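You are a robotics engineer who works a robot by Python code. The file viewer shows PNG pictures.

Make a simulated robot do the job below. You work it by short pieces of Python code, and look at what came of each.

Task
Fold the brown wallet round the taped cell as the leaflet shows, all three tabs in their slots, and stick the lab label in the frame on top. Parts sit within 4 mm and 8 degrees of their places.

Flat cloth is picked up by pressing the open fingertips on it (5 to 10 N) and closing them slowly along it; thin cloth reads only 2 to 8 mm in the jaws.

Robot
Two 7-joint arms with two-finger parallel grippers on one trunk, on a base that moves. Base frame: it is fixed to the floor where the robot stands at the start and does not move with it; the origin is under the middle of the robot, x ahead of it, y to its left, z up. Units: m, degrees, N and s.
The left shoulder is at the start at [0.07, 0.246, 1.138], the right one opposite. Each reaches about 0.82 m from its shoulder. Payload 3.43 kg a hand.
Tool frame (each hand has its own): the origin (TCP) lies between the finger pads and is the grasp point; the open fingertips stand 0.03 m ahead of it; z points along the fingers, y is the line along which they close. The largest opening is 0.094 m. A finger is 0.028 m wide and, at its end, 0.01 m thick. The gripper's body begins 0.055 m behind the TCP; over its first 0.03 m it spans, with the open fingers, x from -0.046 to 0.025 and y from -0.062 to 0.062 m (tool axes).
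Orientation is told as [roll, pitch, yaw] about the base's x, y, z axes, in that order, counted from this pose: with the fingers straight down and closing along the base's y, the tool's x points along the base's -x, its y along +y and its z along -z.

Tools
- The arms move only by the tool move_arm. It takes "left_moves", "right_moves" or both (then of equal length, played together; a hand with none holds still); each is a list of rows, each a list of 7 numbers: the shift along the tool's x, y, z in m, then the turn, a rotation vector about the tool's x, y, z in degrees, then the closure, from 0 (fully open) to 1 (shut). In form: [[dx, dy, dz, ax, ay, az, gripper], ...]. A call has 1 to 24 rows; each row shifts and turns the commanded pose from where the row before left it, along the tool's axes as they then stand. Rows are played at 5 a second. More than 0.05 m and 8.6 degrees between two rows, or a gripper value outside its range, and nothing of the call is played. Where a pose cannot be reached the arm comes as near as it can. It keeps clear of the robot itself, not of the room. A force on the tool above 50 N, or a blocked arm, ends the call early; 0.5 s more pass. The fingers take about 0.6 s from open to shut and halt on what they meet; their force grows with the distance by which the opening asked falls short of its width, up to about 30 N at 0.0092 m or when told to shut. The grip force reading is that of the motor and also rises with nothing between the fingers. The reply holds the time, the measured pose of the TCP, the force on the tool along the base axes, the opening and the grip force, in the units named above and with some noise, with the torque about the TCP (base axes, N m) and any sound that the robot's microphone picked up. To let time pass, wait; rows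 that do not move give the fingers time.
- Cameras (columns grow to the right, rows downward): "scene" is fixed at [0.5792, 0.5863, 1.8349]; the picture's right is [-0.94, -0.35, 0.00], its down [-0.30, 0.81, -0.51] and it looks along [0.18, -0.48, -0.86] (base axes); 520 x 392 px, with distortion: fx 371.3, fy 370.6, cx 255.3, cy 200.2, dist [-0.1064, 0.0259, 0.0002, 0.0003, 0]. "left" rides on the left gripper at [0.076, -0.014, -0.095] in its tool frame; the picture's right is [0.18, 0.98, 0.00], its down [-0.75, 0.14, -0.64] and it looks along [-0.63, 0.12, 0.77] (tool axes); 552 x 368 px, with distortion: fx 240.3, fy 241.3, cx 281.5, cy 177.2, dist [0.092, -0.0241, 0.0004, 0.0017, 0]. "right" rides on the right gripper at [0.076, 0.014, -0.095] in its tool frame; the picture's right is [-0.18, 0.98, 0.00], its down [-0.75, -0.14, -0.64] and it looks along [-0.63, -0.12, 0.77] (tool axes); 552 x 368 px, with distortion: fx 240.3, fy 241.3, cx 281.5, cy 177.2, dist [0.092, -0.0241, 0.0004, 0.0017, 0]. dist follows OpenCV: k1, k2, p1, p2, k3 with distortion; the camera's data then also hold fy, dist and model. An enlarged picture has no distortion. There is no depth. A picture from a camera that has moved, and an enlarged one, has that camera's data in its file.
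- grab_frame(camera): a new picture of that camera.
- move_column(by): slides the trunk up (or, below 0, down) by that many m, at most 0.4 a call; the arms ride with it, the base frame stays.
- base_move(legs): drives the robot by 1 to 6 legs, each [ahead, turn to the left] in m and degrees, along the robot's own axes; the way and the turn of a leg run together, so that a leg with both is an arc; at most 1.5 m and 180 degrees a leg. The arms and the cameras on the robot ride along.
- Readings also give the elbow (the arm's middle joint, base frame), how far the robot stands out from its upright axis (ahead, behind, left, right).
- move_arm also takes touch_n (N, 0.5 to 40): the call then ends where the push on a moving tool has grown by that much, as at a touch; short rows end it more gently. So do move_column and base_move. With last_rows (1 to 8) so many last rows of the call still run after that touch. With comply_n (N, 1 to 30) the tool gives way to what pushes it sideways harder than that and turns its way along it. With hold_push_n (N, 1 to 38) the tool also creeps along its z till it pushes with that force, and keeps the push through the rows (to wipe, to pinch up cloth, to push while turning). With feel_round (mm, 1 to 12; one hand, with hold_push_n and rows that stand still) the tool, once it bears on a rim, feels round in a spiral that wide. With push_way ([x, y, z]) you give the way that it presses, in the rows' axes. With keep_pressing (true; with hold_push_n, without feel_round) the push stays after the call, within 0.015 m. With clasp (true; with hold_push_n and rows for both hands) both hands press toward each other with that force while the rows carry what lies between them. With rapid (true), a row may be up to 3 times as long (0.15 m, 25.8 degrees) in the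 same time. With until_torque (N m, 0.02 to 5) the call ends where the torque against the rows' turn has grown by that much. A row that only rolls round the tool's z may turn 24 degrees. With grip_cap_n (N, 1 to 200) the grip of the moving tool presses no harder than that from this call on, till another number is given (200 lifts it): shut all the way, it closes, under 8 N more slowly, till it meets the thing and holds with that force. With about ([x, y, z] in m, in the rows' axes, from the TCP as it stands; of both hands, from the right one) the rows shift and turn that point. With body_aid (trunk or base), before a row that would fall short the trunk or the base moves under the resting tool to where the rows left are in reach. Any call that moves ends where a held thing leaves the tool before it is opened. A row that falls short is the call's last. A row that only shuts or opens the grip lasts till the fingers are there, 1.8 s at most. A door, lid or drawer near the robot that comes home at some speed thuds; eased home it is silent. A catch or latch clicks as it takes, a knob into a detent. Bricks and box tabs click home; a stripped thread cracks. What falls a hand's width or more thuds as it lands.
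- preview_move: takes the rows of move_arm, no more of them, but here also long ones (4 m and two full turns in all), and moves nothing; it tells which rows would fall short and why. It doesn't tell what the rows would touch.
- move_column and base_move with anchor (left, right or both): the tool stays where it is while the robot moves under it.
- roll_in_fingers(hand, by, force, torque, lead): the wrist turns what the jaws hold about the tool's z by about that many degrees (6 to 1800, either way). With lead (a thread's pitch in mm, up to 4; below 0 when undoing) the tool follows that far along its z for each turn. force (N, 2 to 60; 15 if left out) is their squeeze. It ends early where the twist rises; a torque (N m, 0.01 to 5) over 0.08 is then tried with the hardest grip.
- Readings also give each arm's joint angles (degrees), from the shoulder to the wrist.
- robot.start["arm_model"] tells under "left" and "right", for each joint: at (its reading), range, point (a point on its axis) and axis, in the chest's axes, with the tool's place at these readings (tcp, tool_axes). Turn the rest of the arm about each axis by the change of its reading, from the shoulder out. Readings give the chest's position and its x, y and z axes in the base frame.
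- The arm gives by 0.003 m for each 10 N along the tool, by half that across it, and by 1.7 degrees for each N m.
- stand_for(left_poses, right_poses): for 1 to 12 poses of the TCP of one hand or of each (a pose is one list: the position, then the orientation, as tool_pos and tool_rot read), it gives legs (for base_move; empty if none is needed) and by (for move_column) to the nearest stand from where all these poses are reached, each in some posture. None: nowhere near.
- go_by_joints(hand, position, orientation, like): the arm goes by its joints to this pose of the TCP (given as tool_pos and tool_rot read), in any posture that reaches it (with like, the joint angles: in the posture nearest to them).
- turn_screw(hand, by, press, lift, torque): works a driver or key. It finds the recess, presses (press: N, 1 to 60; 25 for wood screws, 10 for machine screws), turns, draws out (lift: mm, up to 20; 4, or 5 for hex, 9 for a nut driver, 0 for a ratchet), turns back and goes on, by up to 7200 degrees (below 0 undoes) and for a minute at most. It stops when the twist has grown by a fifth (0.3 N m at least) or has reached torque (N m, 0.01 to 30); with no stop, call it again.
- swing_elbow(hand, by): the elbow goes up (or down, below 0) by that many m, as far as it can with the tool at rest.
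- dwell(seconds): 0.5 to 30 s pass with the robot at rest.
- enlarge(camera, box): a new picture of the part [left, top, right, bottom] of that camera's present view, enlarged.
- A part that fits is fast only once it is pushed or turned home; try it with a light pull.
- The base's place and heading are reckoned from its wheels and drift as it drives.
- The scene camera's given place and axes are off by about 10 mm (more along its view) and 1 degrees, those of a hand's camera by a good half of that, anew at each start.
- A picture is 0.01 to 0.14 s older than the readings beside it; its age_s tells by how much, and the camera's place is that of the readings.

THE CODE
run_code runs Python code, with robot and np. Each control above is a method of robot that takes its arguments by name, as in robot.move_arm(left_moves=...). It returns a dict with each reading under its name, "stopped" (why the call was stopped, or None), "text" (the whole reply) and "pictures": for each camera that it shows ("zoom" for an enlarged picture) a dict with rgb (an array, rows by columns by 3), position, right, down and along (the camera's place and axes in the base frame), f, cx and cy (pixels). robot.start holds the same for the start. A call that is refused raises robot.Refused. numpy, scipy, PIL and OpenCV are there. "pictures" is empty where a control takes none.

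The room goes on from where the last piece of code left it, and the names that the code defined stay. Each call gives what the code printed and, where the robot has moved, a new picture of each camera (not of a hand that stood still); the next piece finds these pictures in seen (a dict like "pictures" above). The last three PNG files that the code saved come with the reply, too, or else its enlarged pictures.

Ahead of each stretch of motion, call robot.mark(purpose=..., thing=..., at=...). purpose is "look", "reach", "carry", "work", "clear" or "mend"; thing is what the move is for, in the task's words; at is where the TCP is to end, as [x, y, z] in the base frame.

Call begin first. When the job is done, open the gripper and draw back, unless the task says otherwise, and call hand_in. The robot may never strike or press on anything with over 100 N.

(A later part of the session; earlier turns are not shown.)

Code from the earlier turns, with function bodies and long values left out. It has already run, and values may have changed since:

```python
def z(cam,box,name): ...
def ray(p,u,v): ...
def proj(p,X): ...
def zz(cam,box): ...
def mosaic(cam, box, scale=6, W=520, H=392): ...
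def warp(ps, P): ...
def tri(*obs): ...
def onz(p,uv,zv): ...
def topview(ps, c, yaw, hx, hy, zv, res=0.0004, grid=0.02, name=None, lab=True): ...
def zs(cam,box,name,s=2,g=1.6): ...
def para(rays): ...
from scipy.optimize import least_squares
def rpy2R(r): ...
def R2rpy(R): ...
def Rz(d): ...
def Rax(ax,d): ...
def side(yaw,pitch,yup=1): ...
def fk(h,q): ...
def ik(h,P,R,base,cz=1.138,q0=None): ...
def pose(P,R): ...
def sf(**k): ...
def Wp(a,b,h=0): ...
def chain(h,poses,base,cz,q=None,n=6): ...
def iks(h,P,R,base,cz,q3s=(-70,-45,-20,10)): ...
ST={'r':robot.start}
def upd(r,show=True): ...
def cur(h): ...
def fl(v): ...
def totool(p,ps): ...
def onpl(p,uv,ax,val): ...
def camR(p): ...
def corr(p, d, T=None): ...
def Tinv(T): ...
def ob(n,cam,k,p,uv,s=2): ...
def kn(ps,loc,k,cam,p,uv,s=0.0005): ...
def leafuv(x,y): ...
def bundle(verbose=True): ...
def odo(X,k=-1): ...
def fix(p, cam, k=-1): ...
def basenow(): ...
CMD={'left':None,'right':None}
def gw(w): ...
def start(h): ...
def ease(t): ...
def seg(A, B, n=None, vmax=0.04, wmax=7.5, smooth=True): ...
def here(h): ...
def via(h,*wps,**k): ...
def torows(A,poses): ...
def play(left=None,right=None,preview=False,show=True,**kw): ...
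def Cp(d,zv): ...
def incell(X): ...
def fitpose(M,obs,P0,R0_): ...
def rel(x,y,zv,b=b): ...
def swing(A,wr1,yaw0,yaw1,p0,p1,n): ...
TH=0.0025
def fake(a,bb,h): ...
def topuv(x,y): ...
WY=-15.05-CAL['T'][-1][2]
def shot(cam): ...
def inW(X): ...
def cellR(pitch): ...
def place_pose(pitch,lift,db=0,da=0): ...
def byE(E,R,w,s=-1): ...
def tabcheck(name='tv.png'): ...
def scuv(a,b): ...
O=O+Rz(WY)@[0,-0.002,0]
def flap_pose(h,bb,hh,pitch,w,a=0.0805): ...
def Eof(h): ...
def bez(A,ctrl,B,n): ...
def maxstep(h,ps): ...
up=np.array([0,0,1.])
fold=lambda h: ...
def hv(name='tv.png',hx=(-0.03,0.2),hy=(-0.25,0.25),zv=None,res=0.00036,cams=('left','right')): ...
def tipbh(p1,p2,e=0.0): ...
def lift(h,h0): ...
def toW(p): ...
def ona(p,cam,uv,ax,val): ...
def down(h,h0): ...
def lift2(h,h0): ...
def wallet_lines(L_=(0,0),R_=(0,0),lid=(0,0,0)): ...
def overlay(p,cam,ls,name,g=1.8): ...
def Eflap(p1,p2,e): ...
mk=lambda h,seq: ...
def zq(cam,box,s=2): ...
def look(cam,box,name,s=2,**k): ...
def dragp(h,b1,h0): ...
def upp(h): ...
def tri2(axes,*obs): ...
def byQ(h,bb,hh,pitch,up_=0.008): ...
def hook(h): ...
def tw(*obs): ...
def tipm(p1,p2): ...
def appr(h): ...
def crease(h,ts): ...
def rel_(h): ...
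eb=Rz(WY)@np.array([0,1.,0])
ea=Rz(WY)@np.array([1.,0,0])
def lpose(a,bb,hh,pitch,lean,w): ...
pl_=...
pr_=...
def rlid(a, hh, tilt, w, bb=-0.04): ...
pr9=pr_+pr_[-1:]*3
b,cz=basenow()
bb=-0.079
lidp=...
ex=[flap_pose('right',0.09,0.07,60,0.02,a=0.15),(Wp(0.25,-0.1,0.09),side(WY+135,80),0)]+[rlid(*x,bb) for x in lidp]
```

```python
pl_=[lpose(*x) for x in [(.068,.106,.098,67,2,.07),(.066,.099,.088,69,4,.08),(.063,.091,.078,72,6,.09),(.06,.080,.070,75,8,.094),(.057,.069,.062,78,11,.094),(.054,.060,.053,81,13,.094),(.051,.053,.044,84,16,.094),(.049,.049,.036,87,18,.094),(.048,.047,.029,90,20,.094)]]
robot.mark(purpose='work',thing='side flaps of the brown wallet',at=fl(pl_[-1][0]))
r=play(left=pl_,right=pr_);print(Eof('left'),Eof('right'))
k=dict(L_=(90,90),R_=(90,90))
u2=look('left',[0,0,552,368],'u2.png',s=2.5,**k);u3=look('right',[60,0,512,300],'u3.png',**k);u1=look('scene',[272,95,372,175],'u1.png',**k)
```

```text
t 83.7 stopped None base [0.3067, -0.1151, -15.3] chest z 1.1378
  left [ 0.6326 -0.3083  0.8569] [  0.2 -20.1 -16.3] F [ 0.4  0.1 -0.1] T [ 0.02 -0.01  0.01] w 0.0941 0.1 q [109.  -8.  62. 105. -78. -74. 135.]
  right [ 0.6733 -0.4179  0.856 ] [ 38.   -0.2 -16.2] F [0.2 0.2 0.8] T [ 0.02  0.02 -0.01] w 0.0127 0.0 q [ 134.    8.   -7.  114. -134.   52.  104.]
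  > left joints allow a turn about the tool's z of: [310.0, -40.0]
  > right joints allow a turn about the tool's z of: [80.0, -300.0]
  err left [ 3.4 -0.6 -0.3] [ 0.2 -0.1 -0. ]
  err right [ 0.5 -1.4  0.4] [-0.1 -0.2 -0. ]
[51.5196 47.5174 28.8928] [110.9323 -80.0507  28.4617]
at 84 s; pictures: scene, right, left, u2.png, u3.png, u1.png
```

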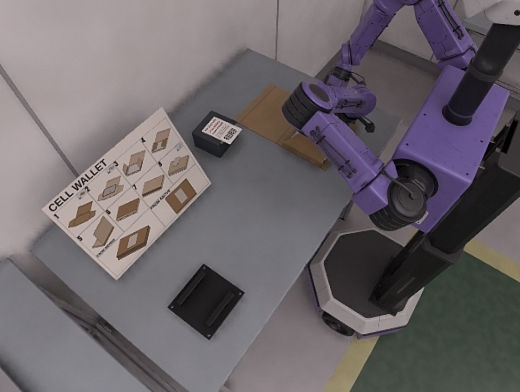

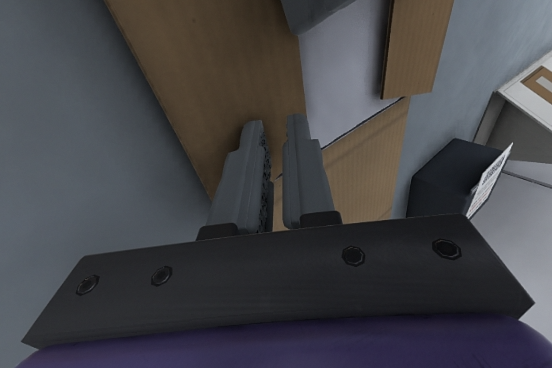

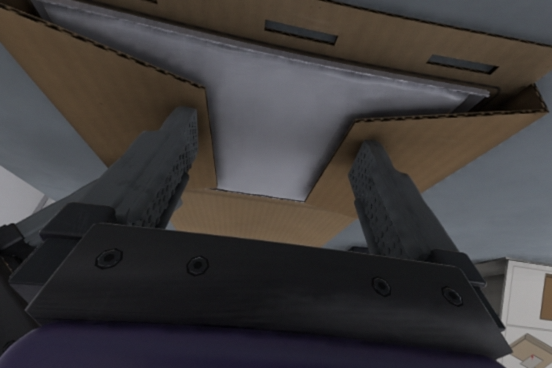

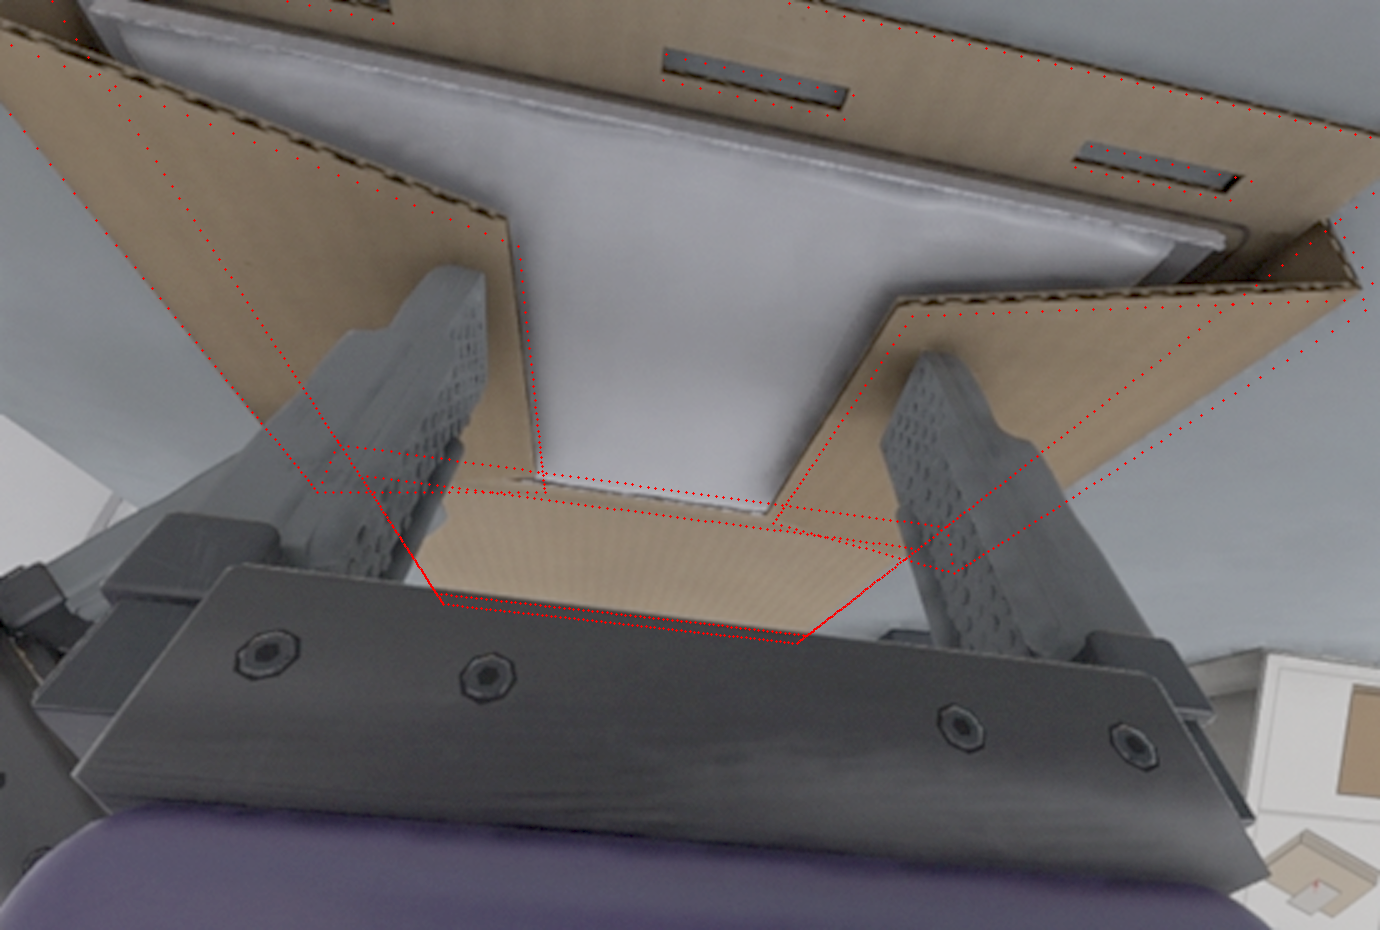

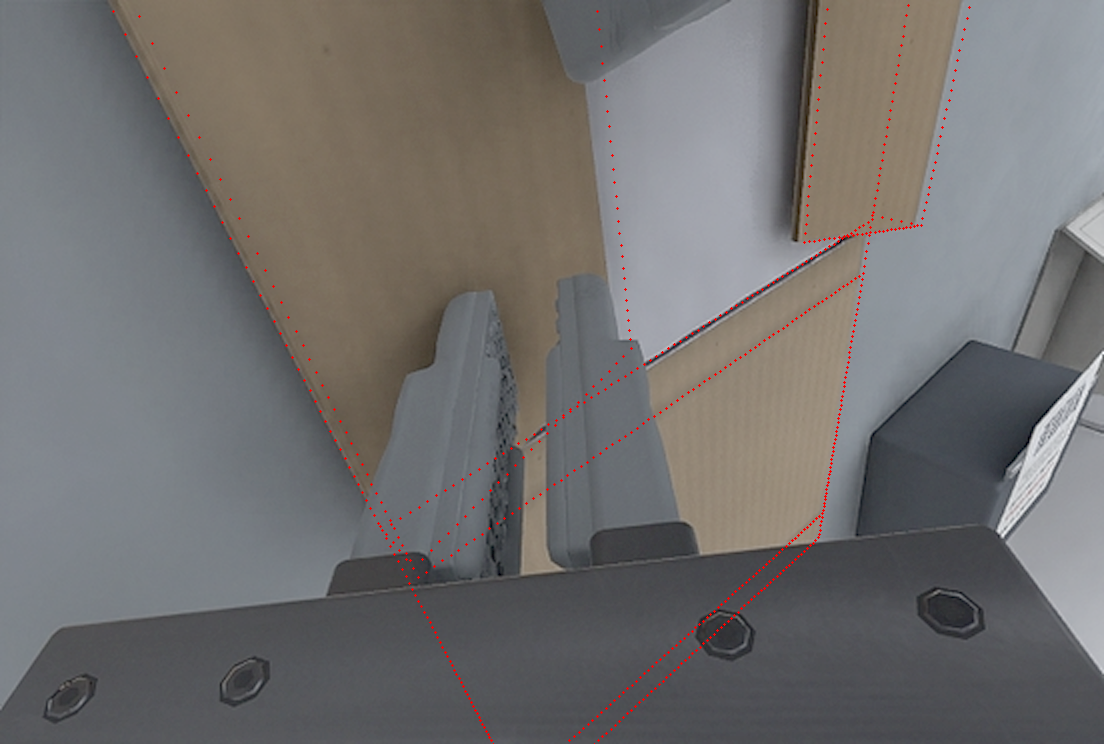

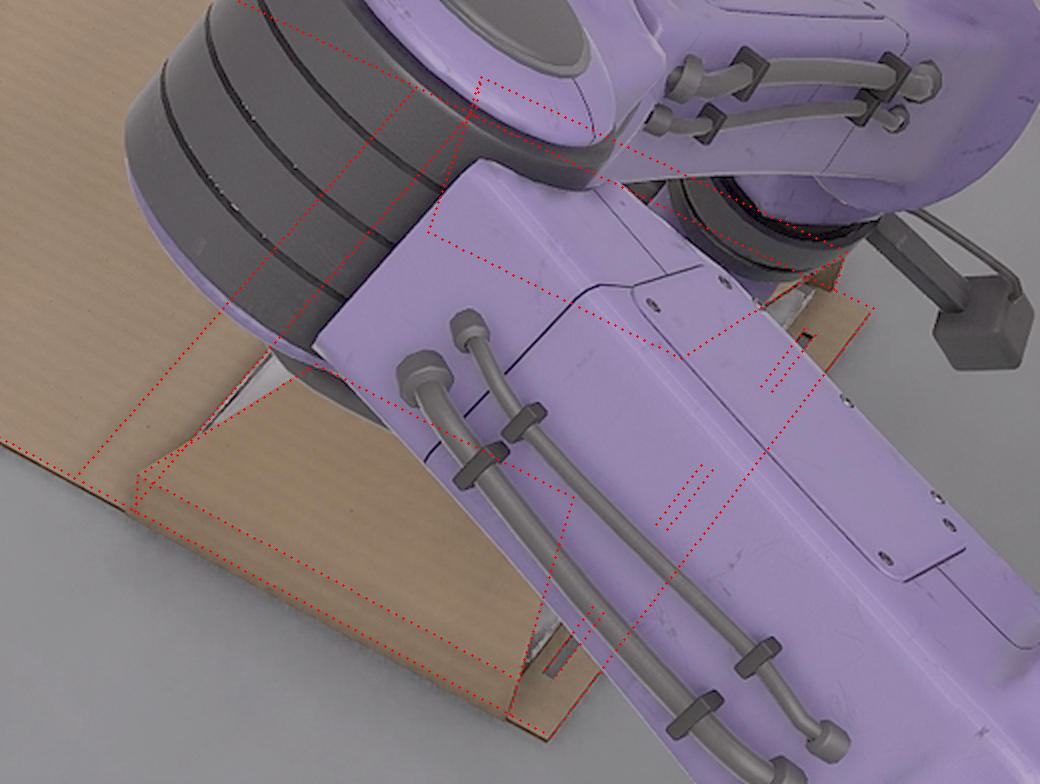

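```python
BB=-0.045
robot.mark(purpose='reach',thing='lid of the brown wallet',at=fl(rlid(0.378,0.001,3,0.094,BB)[0]))
B=(Wp(0.19,-0.11,0.12),side(WY+105,68),gw(0.094))
ps=bez(here('right'),[here('right')[0]+0.04*up-0.02*eb],B,6)
ps=[(p,R_,g) for (p,R_,_),g in zip(ps,[.86,.8,.6,.35,.1,0])]
r=play(right=ps)
Ph,Rh,_=rlid(0.372,0.055,2,0.094,BB)
b,cz=basenow();q1,e,el=ik('right',Ph,Rh,b,cz,[100,0,15,45,5,-80,-57]);print(q1,e,inW(el))
q0=np.array(ST['r']['right_joint angles'])
for t in np.linspace(0,1,9):
    p,R,_=fk('right',q0+(q1-q0)*t);print(inW(Rz(b[2])@p+[b[0],b[1],cz]).round(3),R[:,2].round(2),R[:,0].round(2))
```

```text
t 85.6 stopped None base [0.3067, -0.1151, -15.3] chest z 1.1386
  left [ 0.6324 -0.3085  0.8569] [  0.1 -20.1 -16.3] F [0.1 0.2 0.5] T [0.   0.03 0.  ] w 0.0941 0.0 q [109.  -8.  61. 105. -79. -74. 135.]
  right [ 0.7432 -0.4565  0.92  ] [21.9 -0.4 -1.5] F [-0.6 -0.4 -0.1] T [0.03 0.02 0.  ] w 0.0938 0.0 q [ 136.   -8.  -12.   96. -155.   67.  114.]
  > right joints allow a turn about the tool's z of: [50.0, -290.0]
  err right [-1.5 -0.7  0. ] [-0.1 -0.4 -0.3]
[107.  -3.  16.  45.   6. -78. -52.] 0.0 [ 0.0299 -0.1244  0.398 ]
[ 0.19  -0.113  0.121] [-0.08  0.36 -0.93] [-0.97 -0.24 -0.01]
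[ 0.276 -0.082  0.122] [ 0.25  0.4  -0.88] [-0.8  -0.42 -0.42]
[ 0.35  -0.068  0.135] [ 0.53  0.34 -0.78] [-0.56 -0.55 -0.62]
[ 0.403 -0.074  0.149] [ 0.71  0.18 -0.68] [-0.41 -0.67 -0.62]
[ 0.428 -0.093  0.151] [ 0.76 -0.02 -0.65] [-0.42 -0.78 -0.47]
[ 0.427 -0.109  0.137] [ 0.68 -0.19 -0.71] [-0.5  -0.83 -0.25]
[ 0.403 -0.109  0.113] [ 0.48 -0.26 -0.83] [-0.5  -0.87 -0.02]
[ 0.365 -0.087  0.09 ] [ 0.23 -0.19 -0.95] [-0.33 -0.94  0.11]
[ 0.324 -0.049  0.082] [-0.04 -0.01 -1.  ] [-0.02 -1.    0.01]
at 86 s; pictures: scene, right
```

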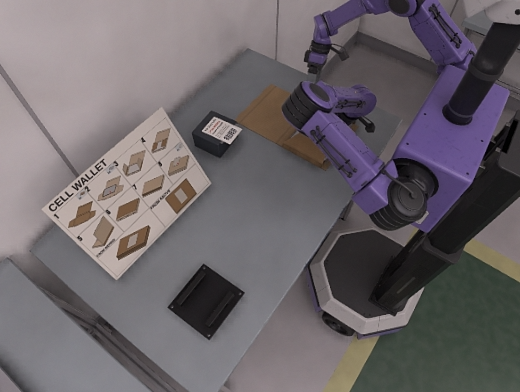

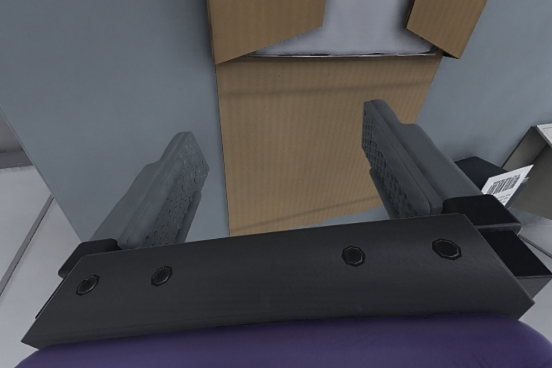

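```python
r=upd(robot.go_by_joints(hand='right',position=fl(Ph),orientation=fl(R2rpy(Rh)),like=fl(q1)));CMD['right']=None
lidp=[(0.378,0.001,3,0.094),(0.34,0.02,-10,0.0),(0.28,0.13,-20,0.0),(0.17,0.2,-10,0.0),(0.12,0.17,0,0.07),(0.07,0.13,15,0.07)]
print(robot.preview_move(right_moves=torows(start('right'),[rlid(*x,BB) for x in lidp]))['text'])
if not r['stopped']:
    r=play(right=via('right',(*rlid(0.378,0.007,3,0.094,BB),4)));print(Eof('right'))
    hv(hx=(0.26,0.41),hy=(-0.14,0.14),res=0.00022,cams=('right',))
```

```text
t 90.3 stopped None base [0.3067, -0.1151, -15.3] chest z 1.1369
  left [ 0.6326 -0.3084  0.857 ] [  0.1 -20.1 -16.3] F [ 0.9 -0.9  0.5] T [0.   0.02 0.01] w 0.0941 0.1 q [109.  -8.  62. 105. -78. -74. 135.]
  right [ 0.8944 -0.4306  0.8878] [ 1.8 -0.1 73.8] F [ 0.2  0.9 -0.4] T [-0.02  0.   -0.04] w 0.0938 0.1 q [108.  -2.  17.  45.   5. -78. -52.]
right hand would fall short: row 6 (row 6: the arm would meet the other arm; short by 0.026 m and 7.0 degrees; the last pose is in reach with the trunk moved by 0.1 m; with body_aid the robot looks for a place from which the rows are in reach)
t 91.6 stopped None base [0.3067, -0.1151, -15.3] chest z 1.1369
  left [ 0.6326 -0.3085  0.8569] [  0.1 -19.9 -16.3] F [-0.3 -0.5 -0.2] T [ 0.01 -0.06 -0.01] w 0.0941 0.0 q [109.  -8.  62. 105. -78. -74. 135.]
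  right [ 0.8981 -0.4332  0.838 ] [ 3.1  0.2 73.9] F [0.  0.6 0.2] T [-0.03  0.    0.02] w 0.0938 0.1 q [ 97.  -4.  17.  33.   6. -81. -52.]
  > right joints allow a turn about the tool's z of: [230.0, -130.0]
  err right [-1.7 -0.  -1.4] [-0.2  0.2  0.1]
[376.1904 -45.5458   5.5191]
at 92 s; pictures: scene, right, tv.png
```

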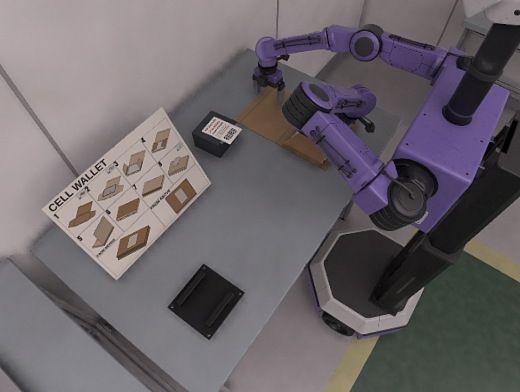

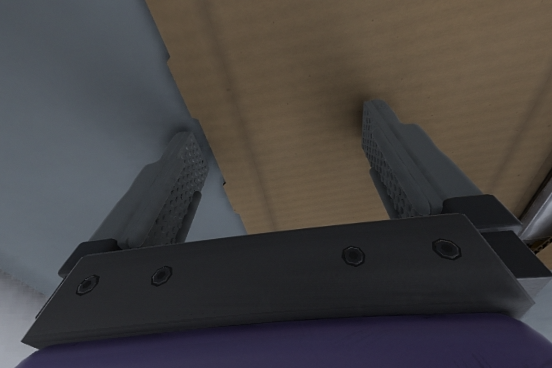

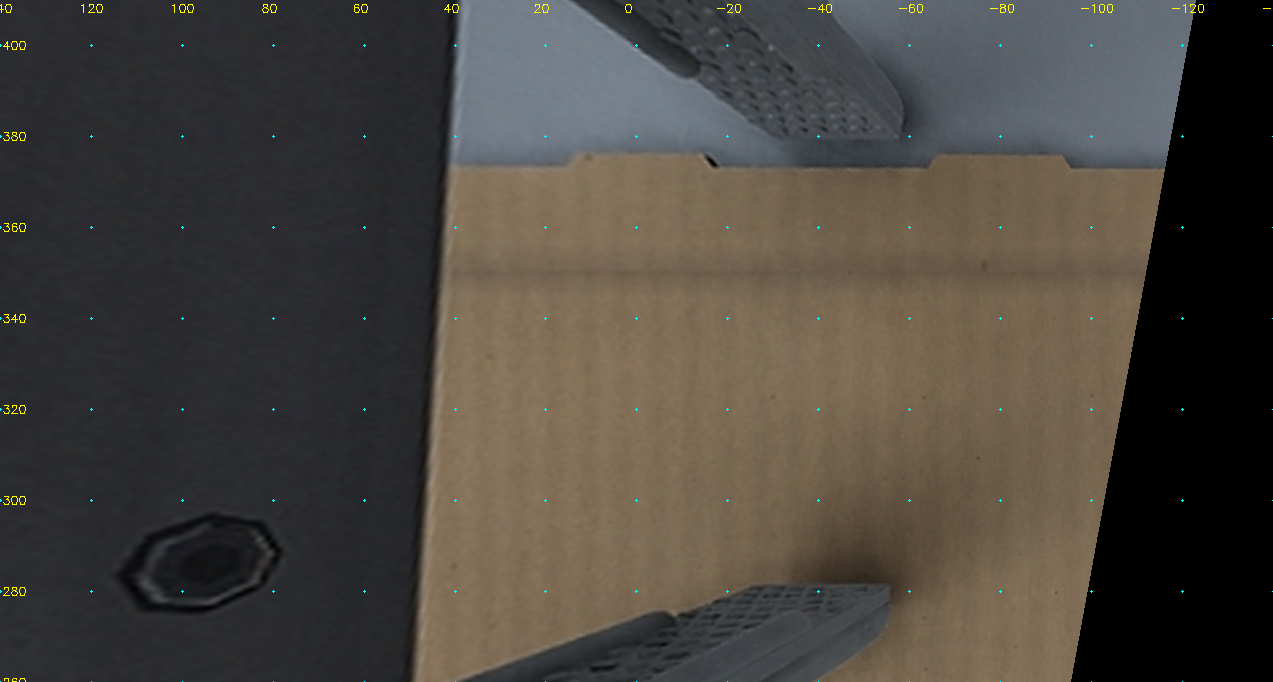

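```python
ps=via('right',(*rlid(0.378,0.0008,3,0.094,BB),2))
r=play(right=ps+ps[-1:]*2);print(Eof('right'))
if r['right_contact_force'][2]<1.2:
    ps=via('right',(*rlid(0.378,-0.0007,3,0.094,BB),1));r=play(right=ps*3);print(Eof('right'))
h0=inW(start('right')[0]+start('right')[1]@[0,-0.047,0.03])[2]
if 1.2<r['right_contact_force'][2]<10:
    robot.mark(purpose='work',thing='lid of the brown wallet',at=fl(rlid(0.16,0.17,0,0.094,BB)[0]))
    pts=[(0.374,h0),(0.3712,h0+0.0005)]+[(0.3495+0.021*np.cos(np.radians(p)),0.001+0.021*np.sin(np.radians(p))) for p in (12,28,44,54)]
    r=play(right=[rlid(a_,h_,3,0.094,BB) for a_,h_ in pts]);print(Eof('right'))
u1=look('scene',[232,72,302,126],'u1.png',L_=(90,90),R_=(90,90),lid=(0,0,45));zs('right',[110,0,330,240],'zr.png',g=2);
```

```text
t 92.7 stopped None base [0.3067, -0.1151, -15.3] chest z 1.1369
  left [ 0.6324 -0.3084  0.857 ] [  0.  -20.  -16.3] F [0.  0.6 0.7] T [ 0.03 -0.01 -0.01] w 0.0941 0.0 q [109.  -8.  62. 105. -78. -74. 135.]
  right [ 0.9    -0.4337  0.8328] [ 3.   0.3 73.9] F [0.4 0.1 0.6] T [-0.02 -0.1  -0.01] w 0.0941 0.1 q [ 96.  -4.  17.  32.   5. -81. -52.]
  > right joints allow a turn about the tool's z of: [230.0, -130.0]
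  err right [ 0.2 -0.5 -0.4] [-0.3  0.1  0.1]
[378.361  -45.552    0.3904]
t 93.3 stopped None base [0.3067, -0.1151, -15.3] chest z 1.1369
  left [ 0.6308 -0.3078  0.8562] [  0.  -20.  -16.3] F [ 0.1 -0.5  0.9] T [-0.04  0.01  0.  ] w 0.0941 0.0 q [109.  -8.  62. 105. -78. -74. 135.]
  right [ 0.9    -0.4337  0.8325] [ 2.7  0.2 73.9] F [-1.5 -0.6  4.2] T [ 0.04 -0.15  0.05] w 0.0936 0.0 q [ 96.  -4.  17.  32.   5. -80. -53.]
  > right joints allow a turn about the tool's z of: [230.0, -130.0]
  err right [ 0.2 -0.5  0.8] [-0.3 -0.2  0.1]
[378.2803 -45.4947   0.3402]
t 95.0 stopped None base [0.3067, -0.1151, -15.3] chest z 1.1375
  left [ 0.6312 -0.3083  0.8562] [  0.  -19.8 -16.3] F [-0.1 -0.1  0.8] T [ 0.    0.   -0.03] w 0.0941 0.1 q [109.  -8.  62. 105. -78. -74. 135.]
  right [ 0.8847 -0.4284  0.8489] [ 3.1  0.  73.8] F [ 3.2 -0.2 -0.2] T [-0.05 -0.09 -0.01] w 0.094 0.6 q [104.  -3.  16.  45.   4. -75. -53.]
  > right joints allow a turn about the tool's z of: [240.0, -130.0]
  err right [ 0.4  0.3 -1.5] [ 0.   0.1 -0. ]
[362.0831 -44.6393  16.4135]
at 95 s; pictures: scene, right, u1.png, zr.png
```

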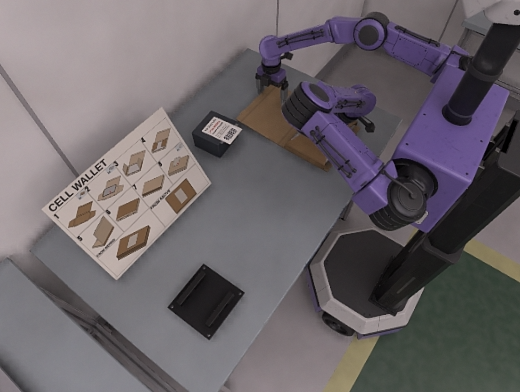

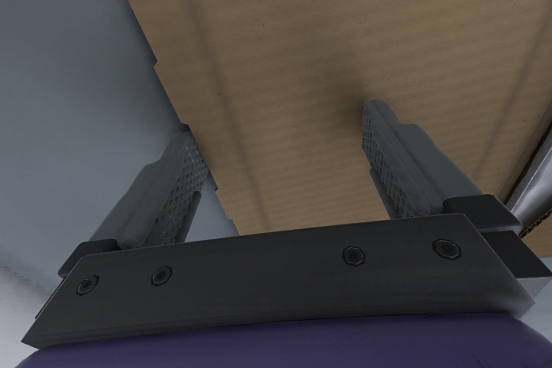

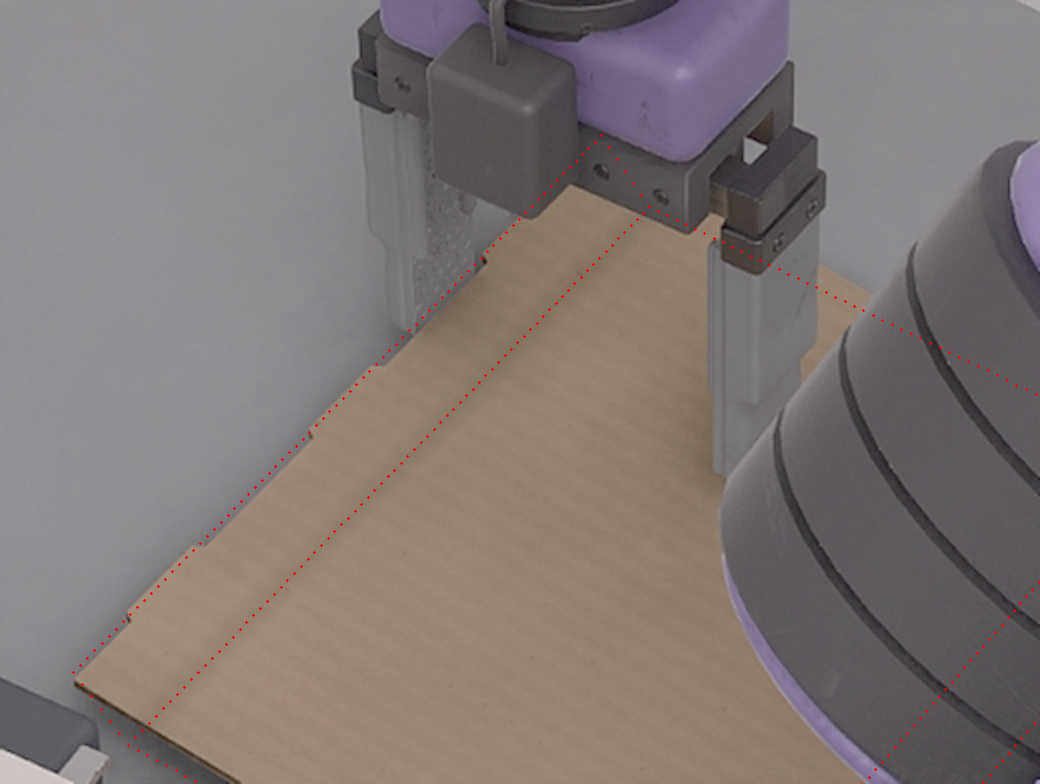

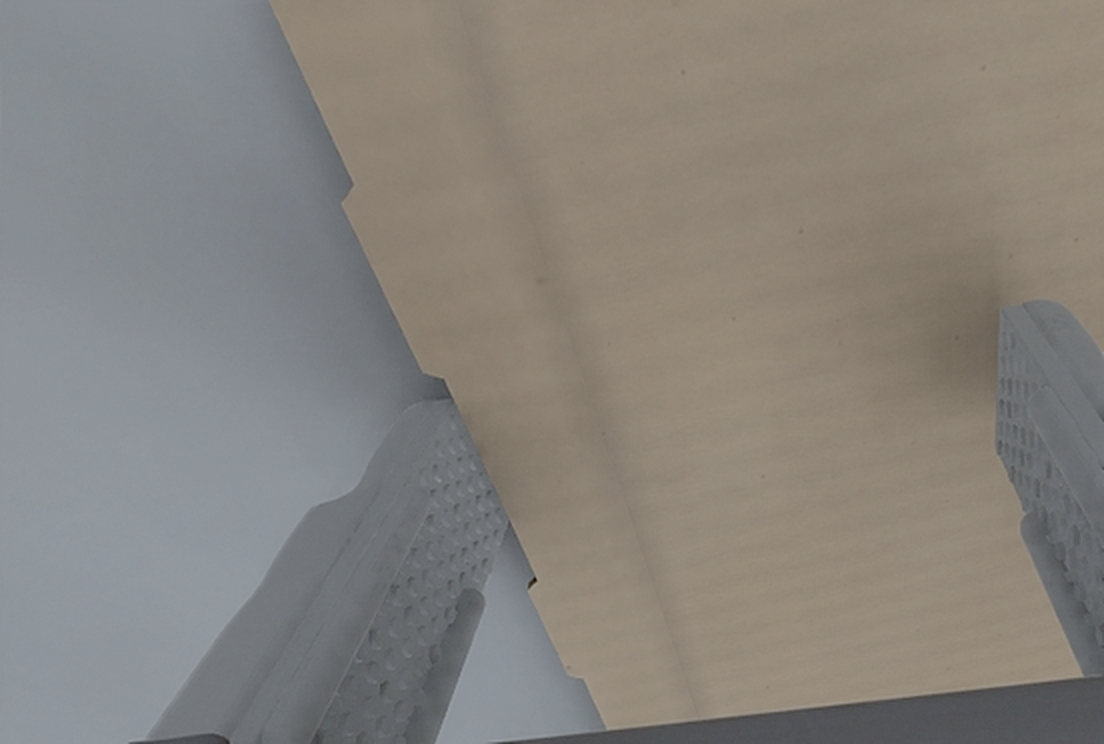

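```python
AH=0.1507
def lidE(p1,p2,e):
    t1,t2=np.radians(p1),np.radians(p1+p2)
    return AH+0.025*np.cos(t1)+(0.187-e)*np.cos(t2),0.025*np.sin(t1)+(0.187-e)*np.sin(t2)
seq=[(5,4,.0008,4),(9,7,.0017,6.5),(14,11,.0026,10),(19,15,.004,14),(24,19,.007,18),(29,23,.012,22)]
r=play(right=[rlid(*lidE(*s[:3]),s[3],0.094,BB) for s in seq]);print(Eof('right'))
O=O-0.0103*ea
k=dict(L_=(90,90),R_=(90,90),lid=(29,23,0))
u1=look('scene',[232,72,352,182],'u1.png',**k);u2=look('left',[0,0,552,368],'u2.png',s=2.5,**k)
```

```text
t 96.7 stopped None base [0.3067, -0.1151, -15.3] chest z 1.1382
  left [ 0.6307 -0.3081  0.8564] [  0.  -19.8 -16.3] F [-1.  -0.9  0.8] T [-0.03  0.02  0.03] w 0.0941 0.0 q [109.  -8.  62. 105. -78. -74. 135.]
  right [ 0.8183 -0.4093  0.9926] [21.8  0.3 73.6] F [-0.2 -0.2  0.3] T [ 0.01 -0.03  0.04] w 0.0939 0.0 q [ 120.    1.   22.   54.   21. -110.  -36.]
  > right joints allow a turn about the tool's z of: [220.0, -190.0]
  err right [-0.2  0.3 -2.8] [-0.3 -0.1 -0.2]
[280.1323 -45.1672 147.3216]
at 97 s; pictures: scene, right, u1.png, u2.png
```

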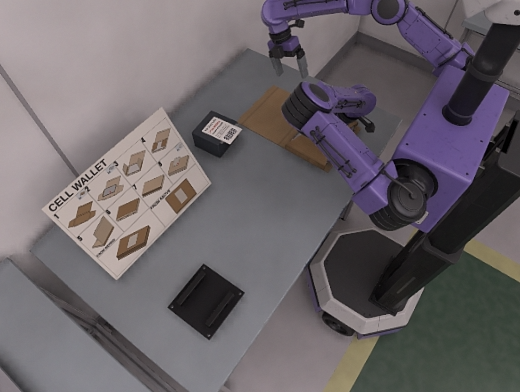

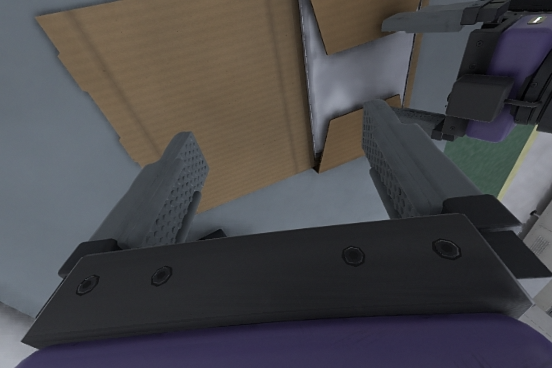

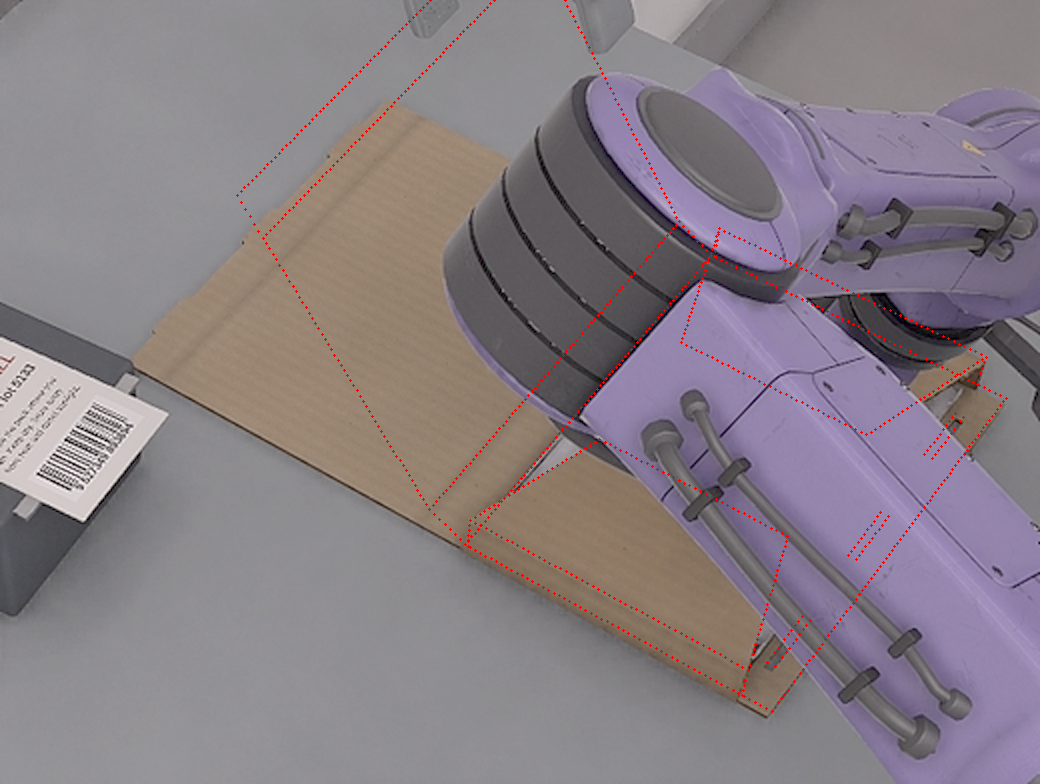

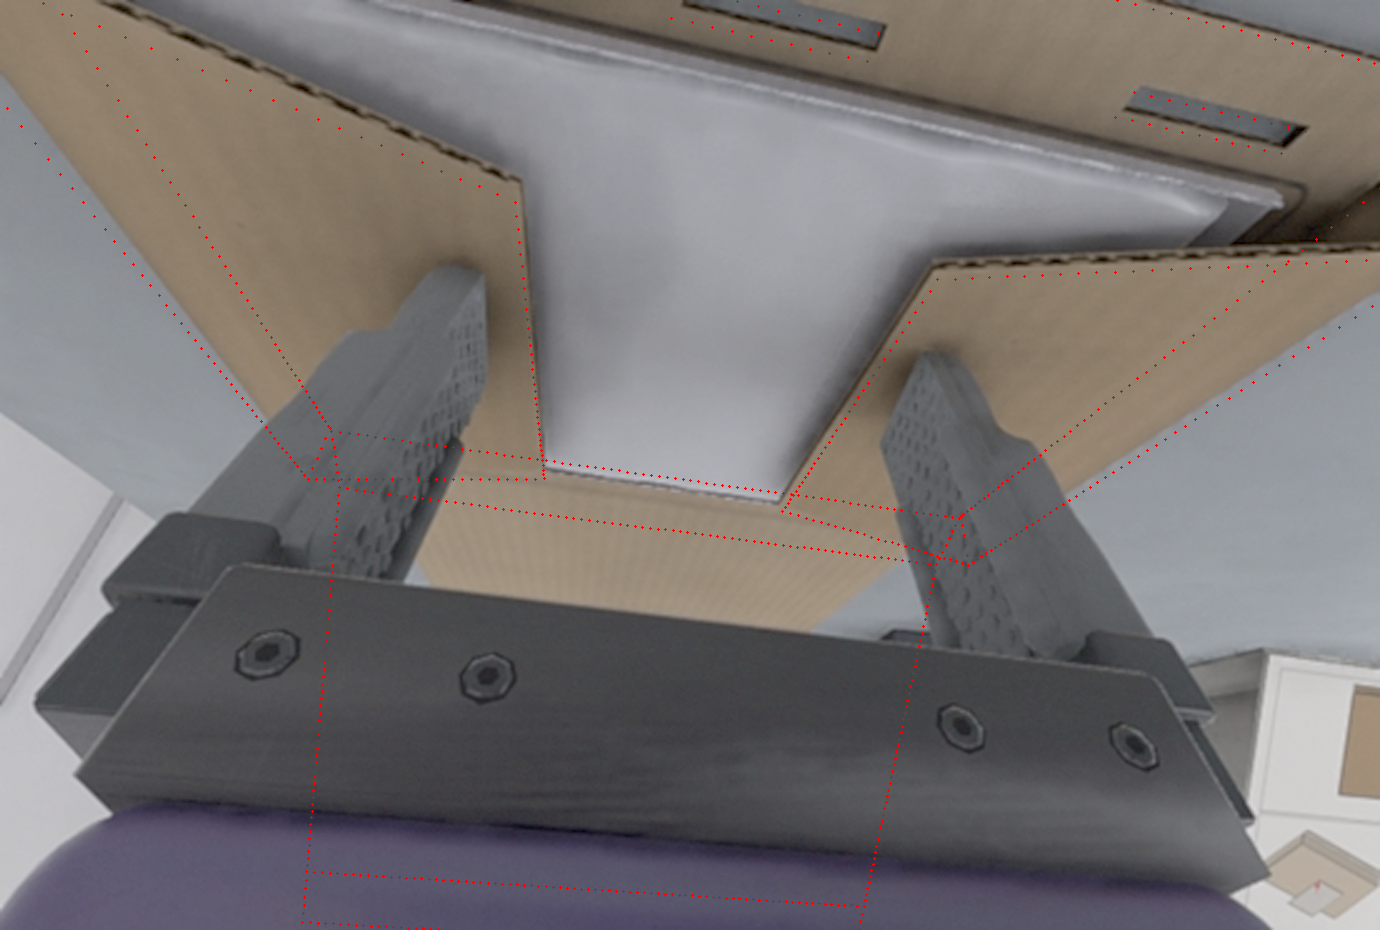

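```python
def fitwallet(pairs,apply=True):
    global O,WY
    M=np.array([m for m,_ in pairs]);S=np.array([s[:2] for _,s in pairs])/1000
    def f(x): return ((Rz(x[2])[:2,:2]@M.T).T+x[:2]-S).ravel()
    s=least_squares(f,[0,0,0]);print('shift',s.x[:2]*1000,'yaw',s.x[2],'res',(s.fun*1000).round(1))
    if apply: O=O+Rz(WY)@[s.x[0],s.x[1],0];WY+=s.x[2]
v1=zs('scene',[232,80,292,126],'v1.png');v2=zs('scene',[296,118,366,174],'v2.png')
```

```text
at 97 s; pictures: v1.png, v2.png
```

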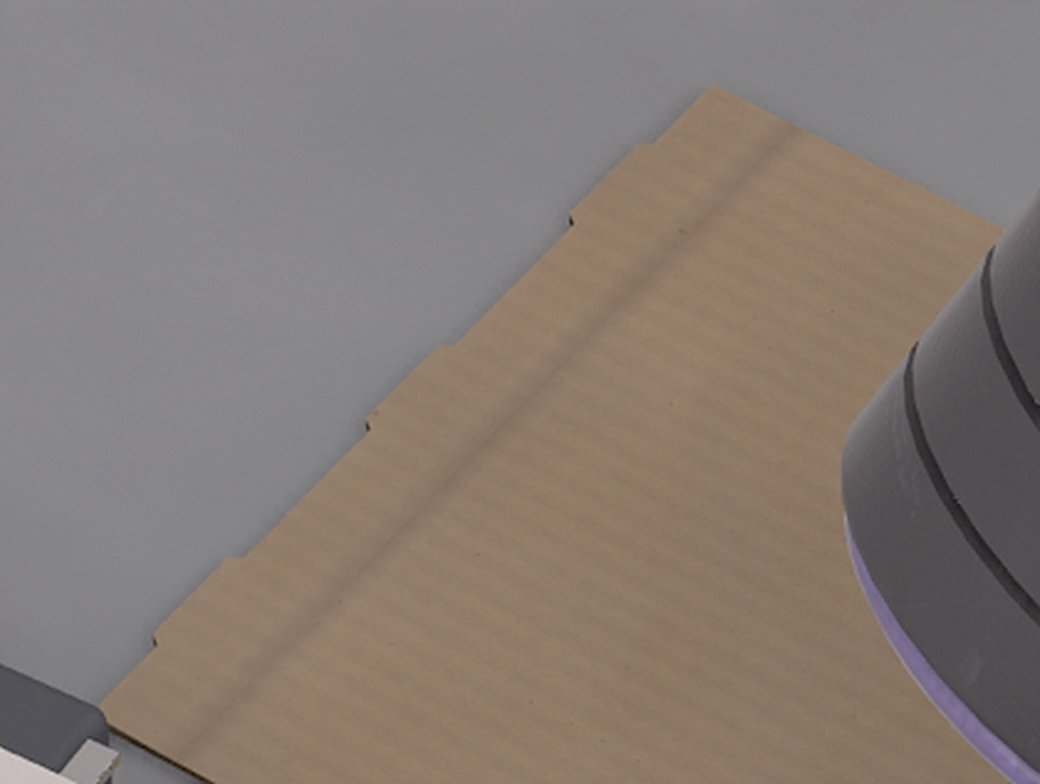

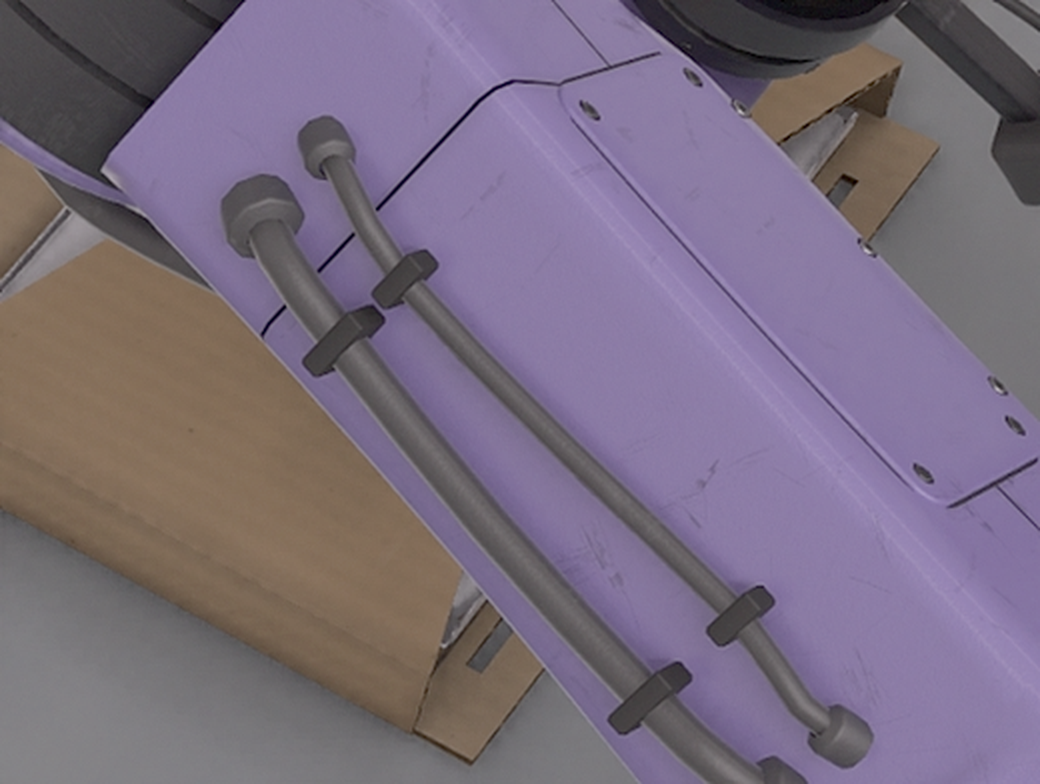

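```python
fitwallet([((0.3723,-0.12),ona(v1,'scene',(714,85),2,TH)),((0.3723,0.12),ona(v1,'scene',(93,713),2,TH)),((-0.0148,-0.12),ona(v2,'scene',(940,143),2,TH)),((-0.0148,0.12),ona(v2,'scene',(472,759),2,TH))])
robot.mark(purpose='mend',thing='lid of the brown wallet',at=fl(rlid(0.378,0.001,3,0.094,BB)[0]))
B=rlid(0.379,0.005,3,0.094,BB)
ps=bez(here('right'),[rlid(0.38,0.07,10,0.094,BB)[0]],B,9)+[rlid(0.379,0.002,3,0.094,BB)]+[rlid(0.3785,-0.0002,3,0.094,BB)]*3
r=play(right=ps);print(Eof('right'))
hv(hx=(0.26,0.41),hy=(-0.14,0.14),res=0.00022,cams=('right',))
```

```text
shift [-0.8224  3.2048] yaw -0.41337572719694865 res [ 0.3 -0.   0.4  0.1 -0.4  0.2 -0.3 -0.3]
t 99.5 stopped None base [0.3067, -0.1151, -15.3] chest z 1.1372
  left [ 0.6305 -0.3086  0.8561] [  0.1 -20.  -16.3] F [0.8 0.2 0.5] T [-0.01  0.01 -0.01] w 0.0941 0.0 q [109.  -8.  62. 105. -78. -74. 135.]
  right [ 0.8901 -0.4301  0.8354] [ 3.   0.  73.6] F [-0.8  0.9  4.2] T [-0.02 -0.12  0.02] w 0.0935 0.0 q [100.  -4.  16.  40.   5. -76. -53.]
  > right joints allow a turn about the tool's z of: [240.0, -130.0]
  err right [ 0.6 -0.8  3.2] [-0.  -0.   0.2]
[379.0095 -45.3947   3.0057]
at 100 s; pictures: scene, right, tv.png
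```

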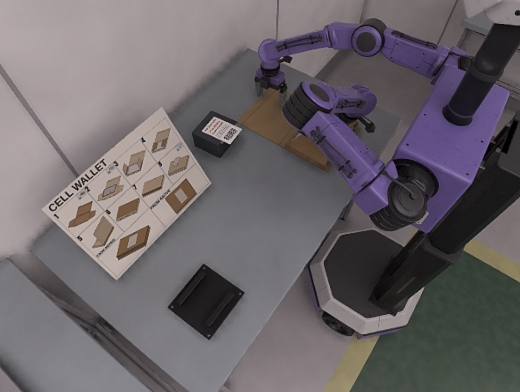

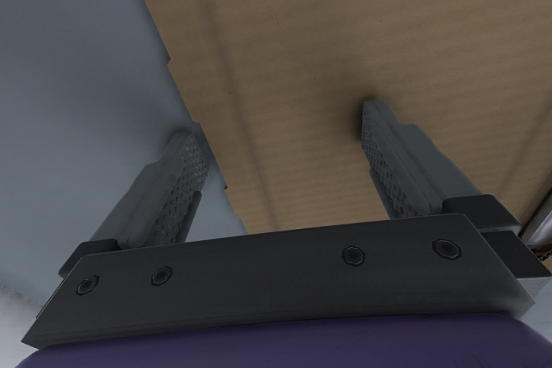

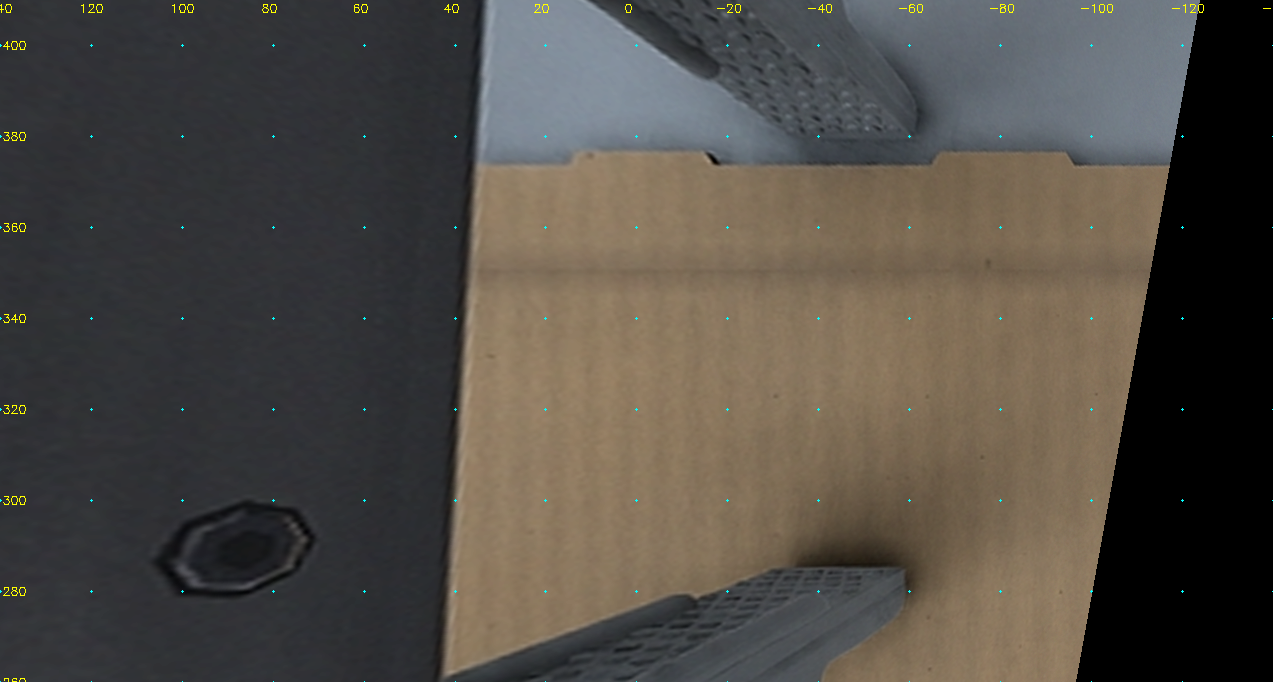

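```python
pts=[(0.375,-0.0002,3),(0.371,0.0003,3),(0.3702,0.0033,1.5)]+[(a_,h_,np.degrees(np.arcsin((0.0058-h_)/0.094))) for a_,h_ in [(0.3694,0.0065),(0.3683,0.0115),(0.3665,0.0158),(0.364,0.0195),(0.361,0.0225)]]
r=play(right=[rlid(a_,h_,t_,0.094,BB) for a_,h_,t_ in pts]);print(Eof('right'))
u1=look('scene',[232,72,302,126],'u1.png',L_=(90,90),R_=(90,90),lid=(2,0,45));zs('right',[110,0,330,240],'zr.png',g=2);
```

```text
t 101.7 stopped None base [0.3067, -0.1151, -15.3] chest z 1.1357
  left [ 0.6309 -0.3088  0.8558] [  0.1 -19.8 -16.4] F [-0.6  0.1  0.6] T [-0.02  0.03  0.05] w 0.0941 0.0 q [109.  -8.  62. 105. -78. -74. 135.]
  right [ 0.8662 -0.4243  0.843 ] [-10.    0.   73.2] F [-0.7 -0.3  0.4] T [-0.03  0.    0.01] w 0.0937 0.0 q [117.  -4.  11.  72.  -6. -42. -57.]
  > right joints allow a turn about the tool's z of: [130.0, -150.0]
  err right [-0.6 -1.7 -0.7] [ 0.1  0.2 -0.2]
[360.6806 -47.004   21.6025]
at 102 s; pictures: scene, right, u1.png, zr.png
```

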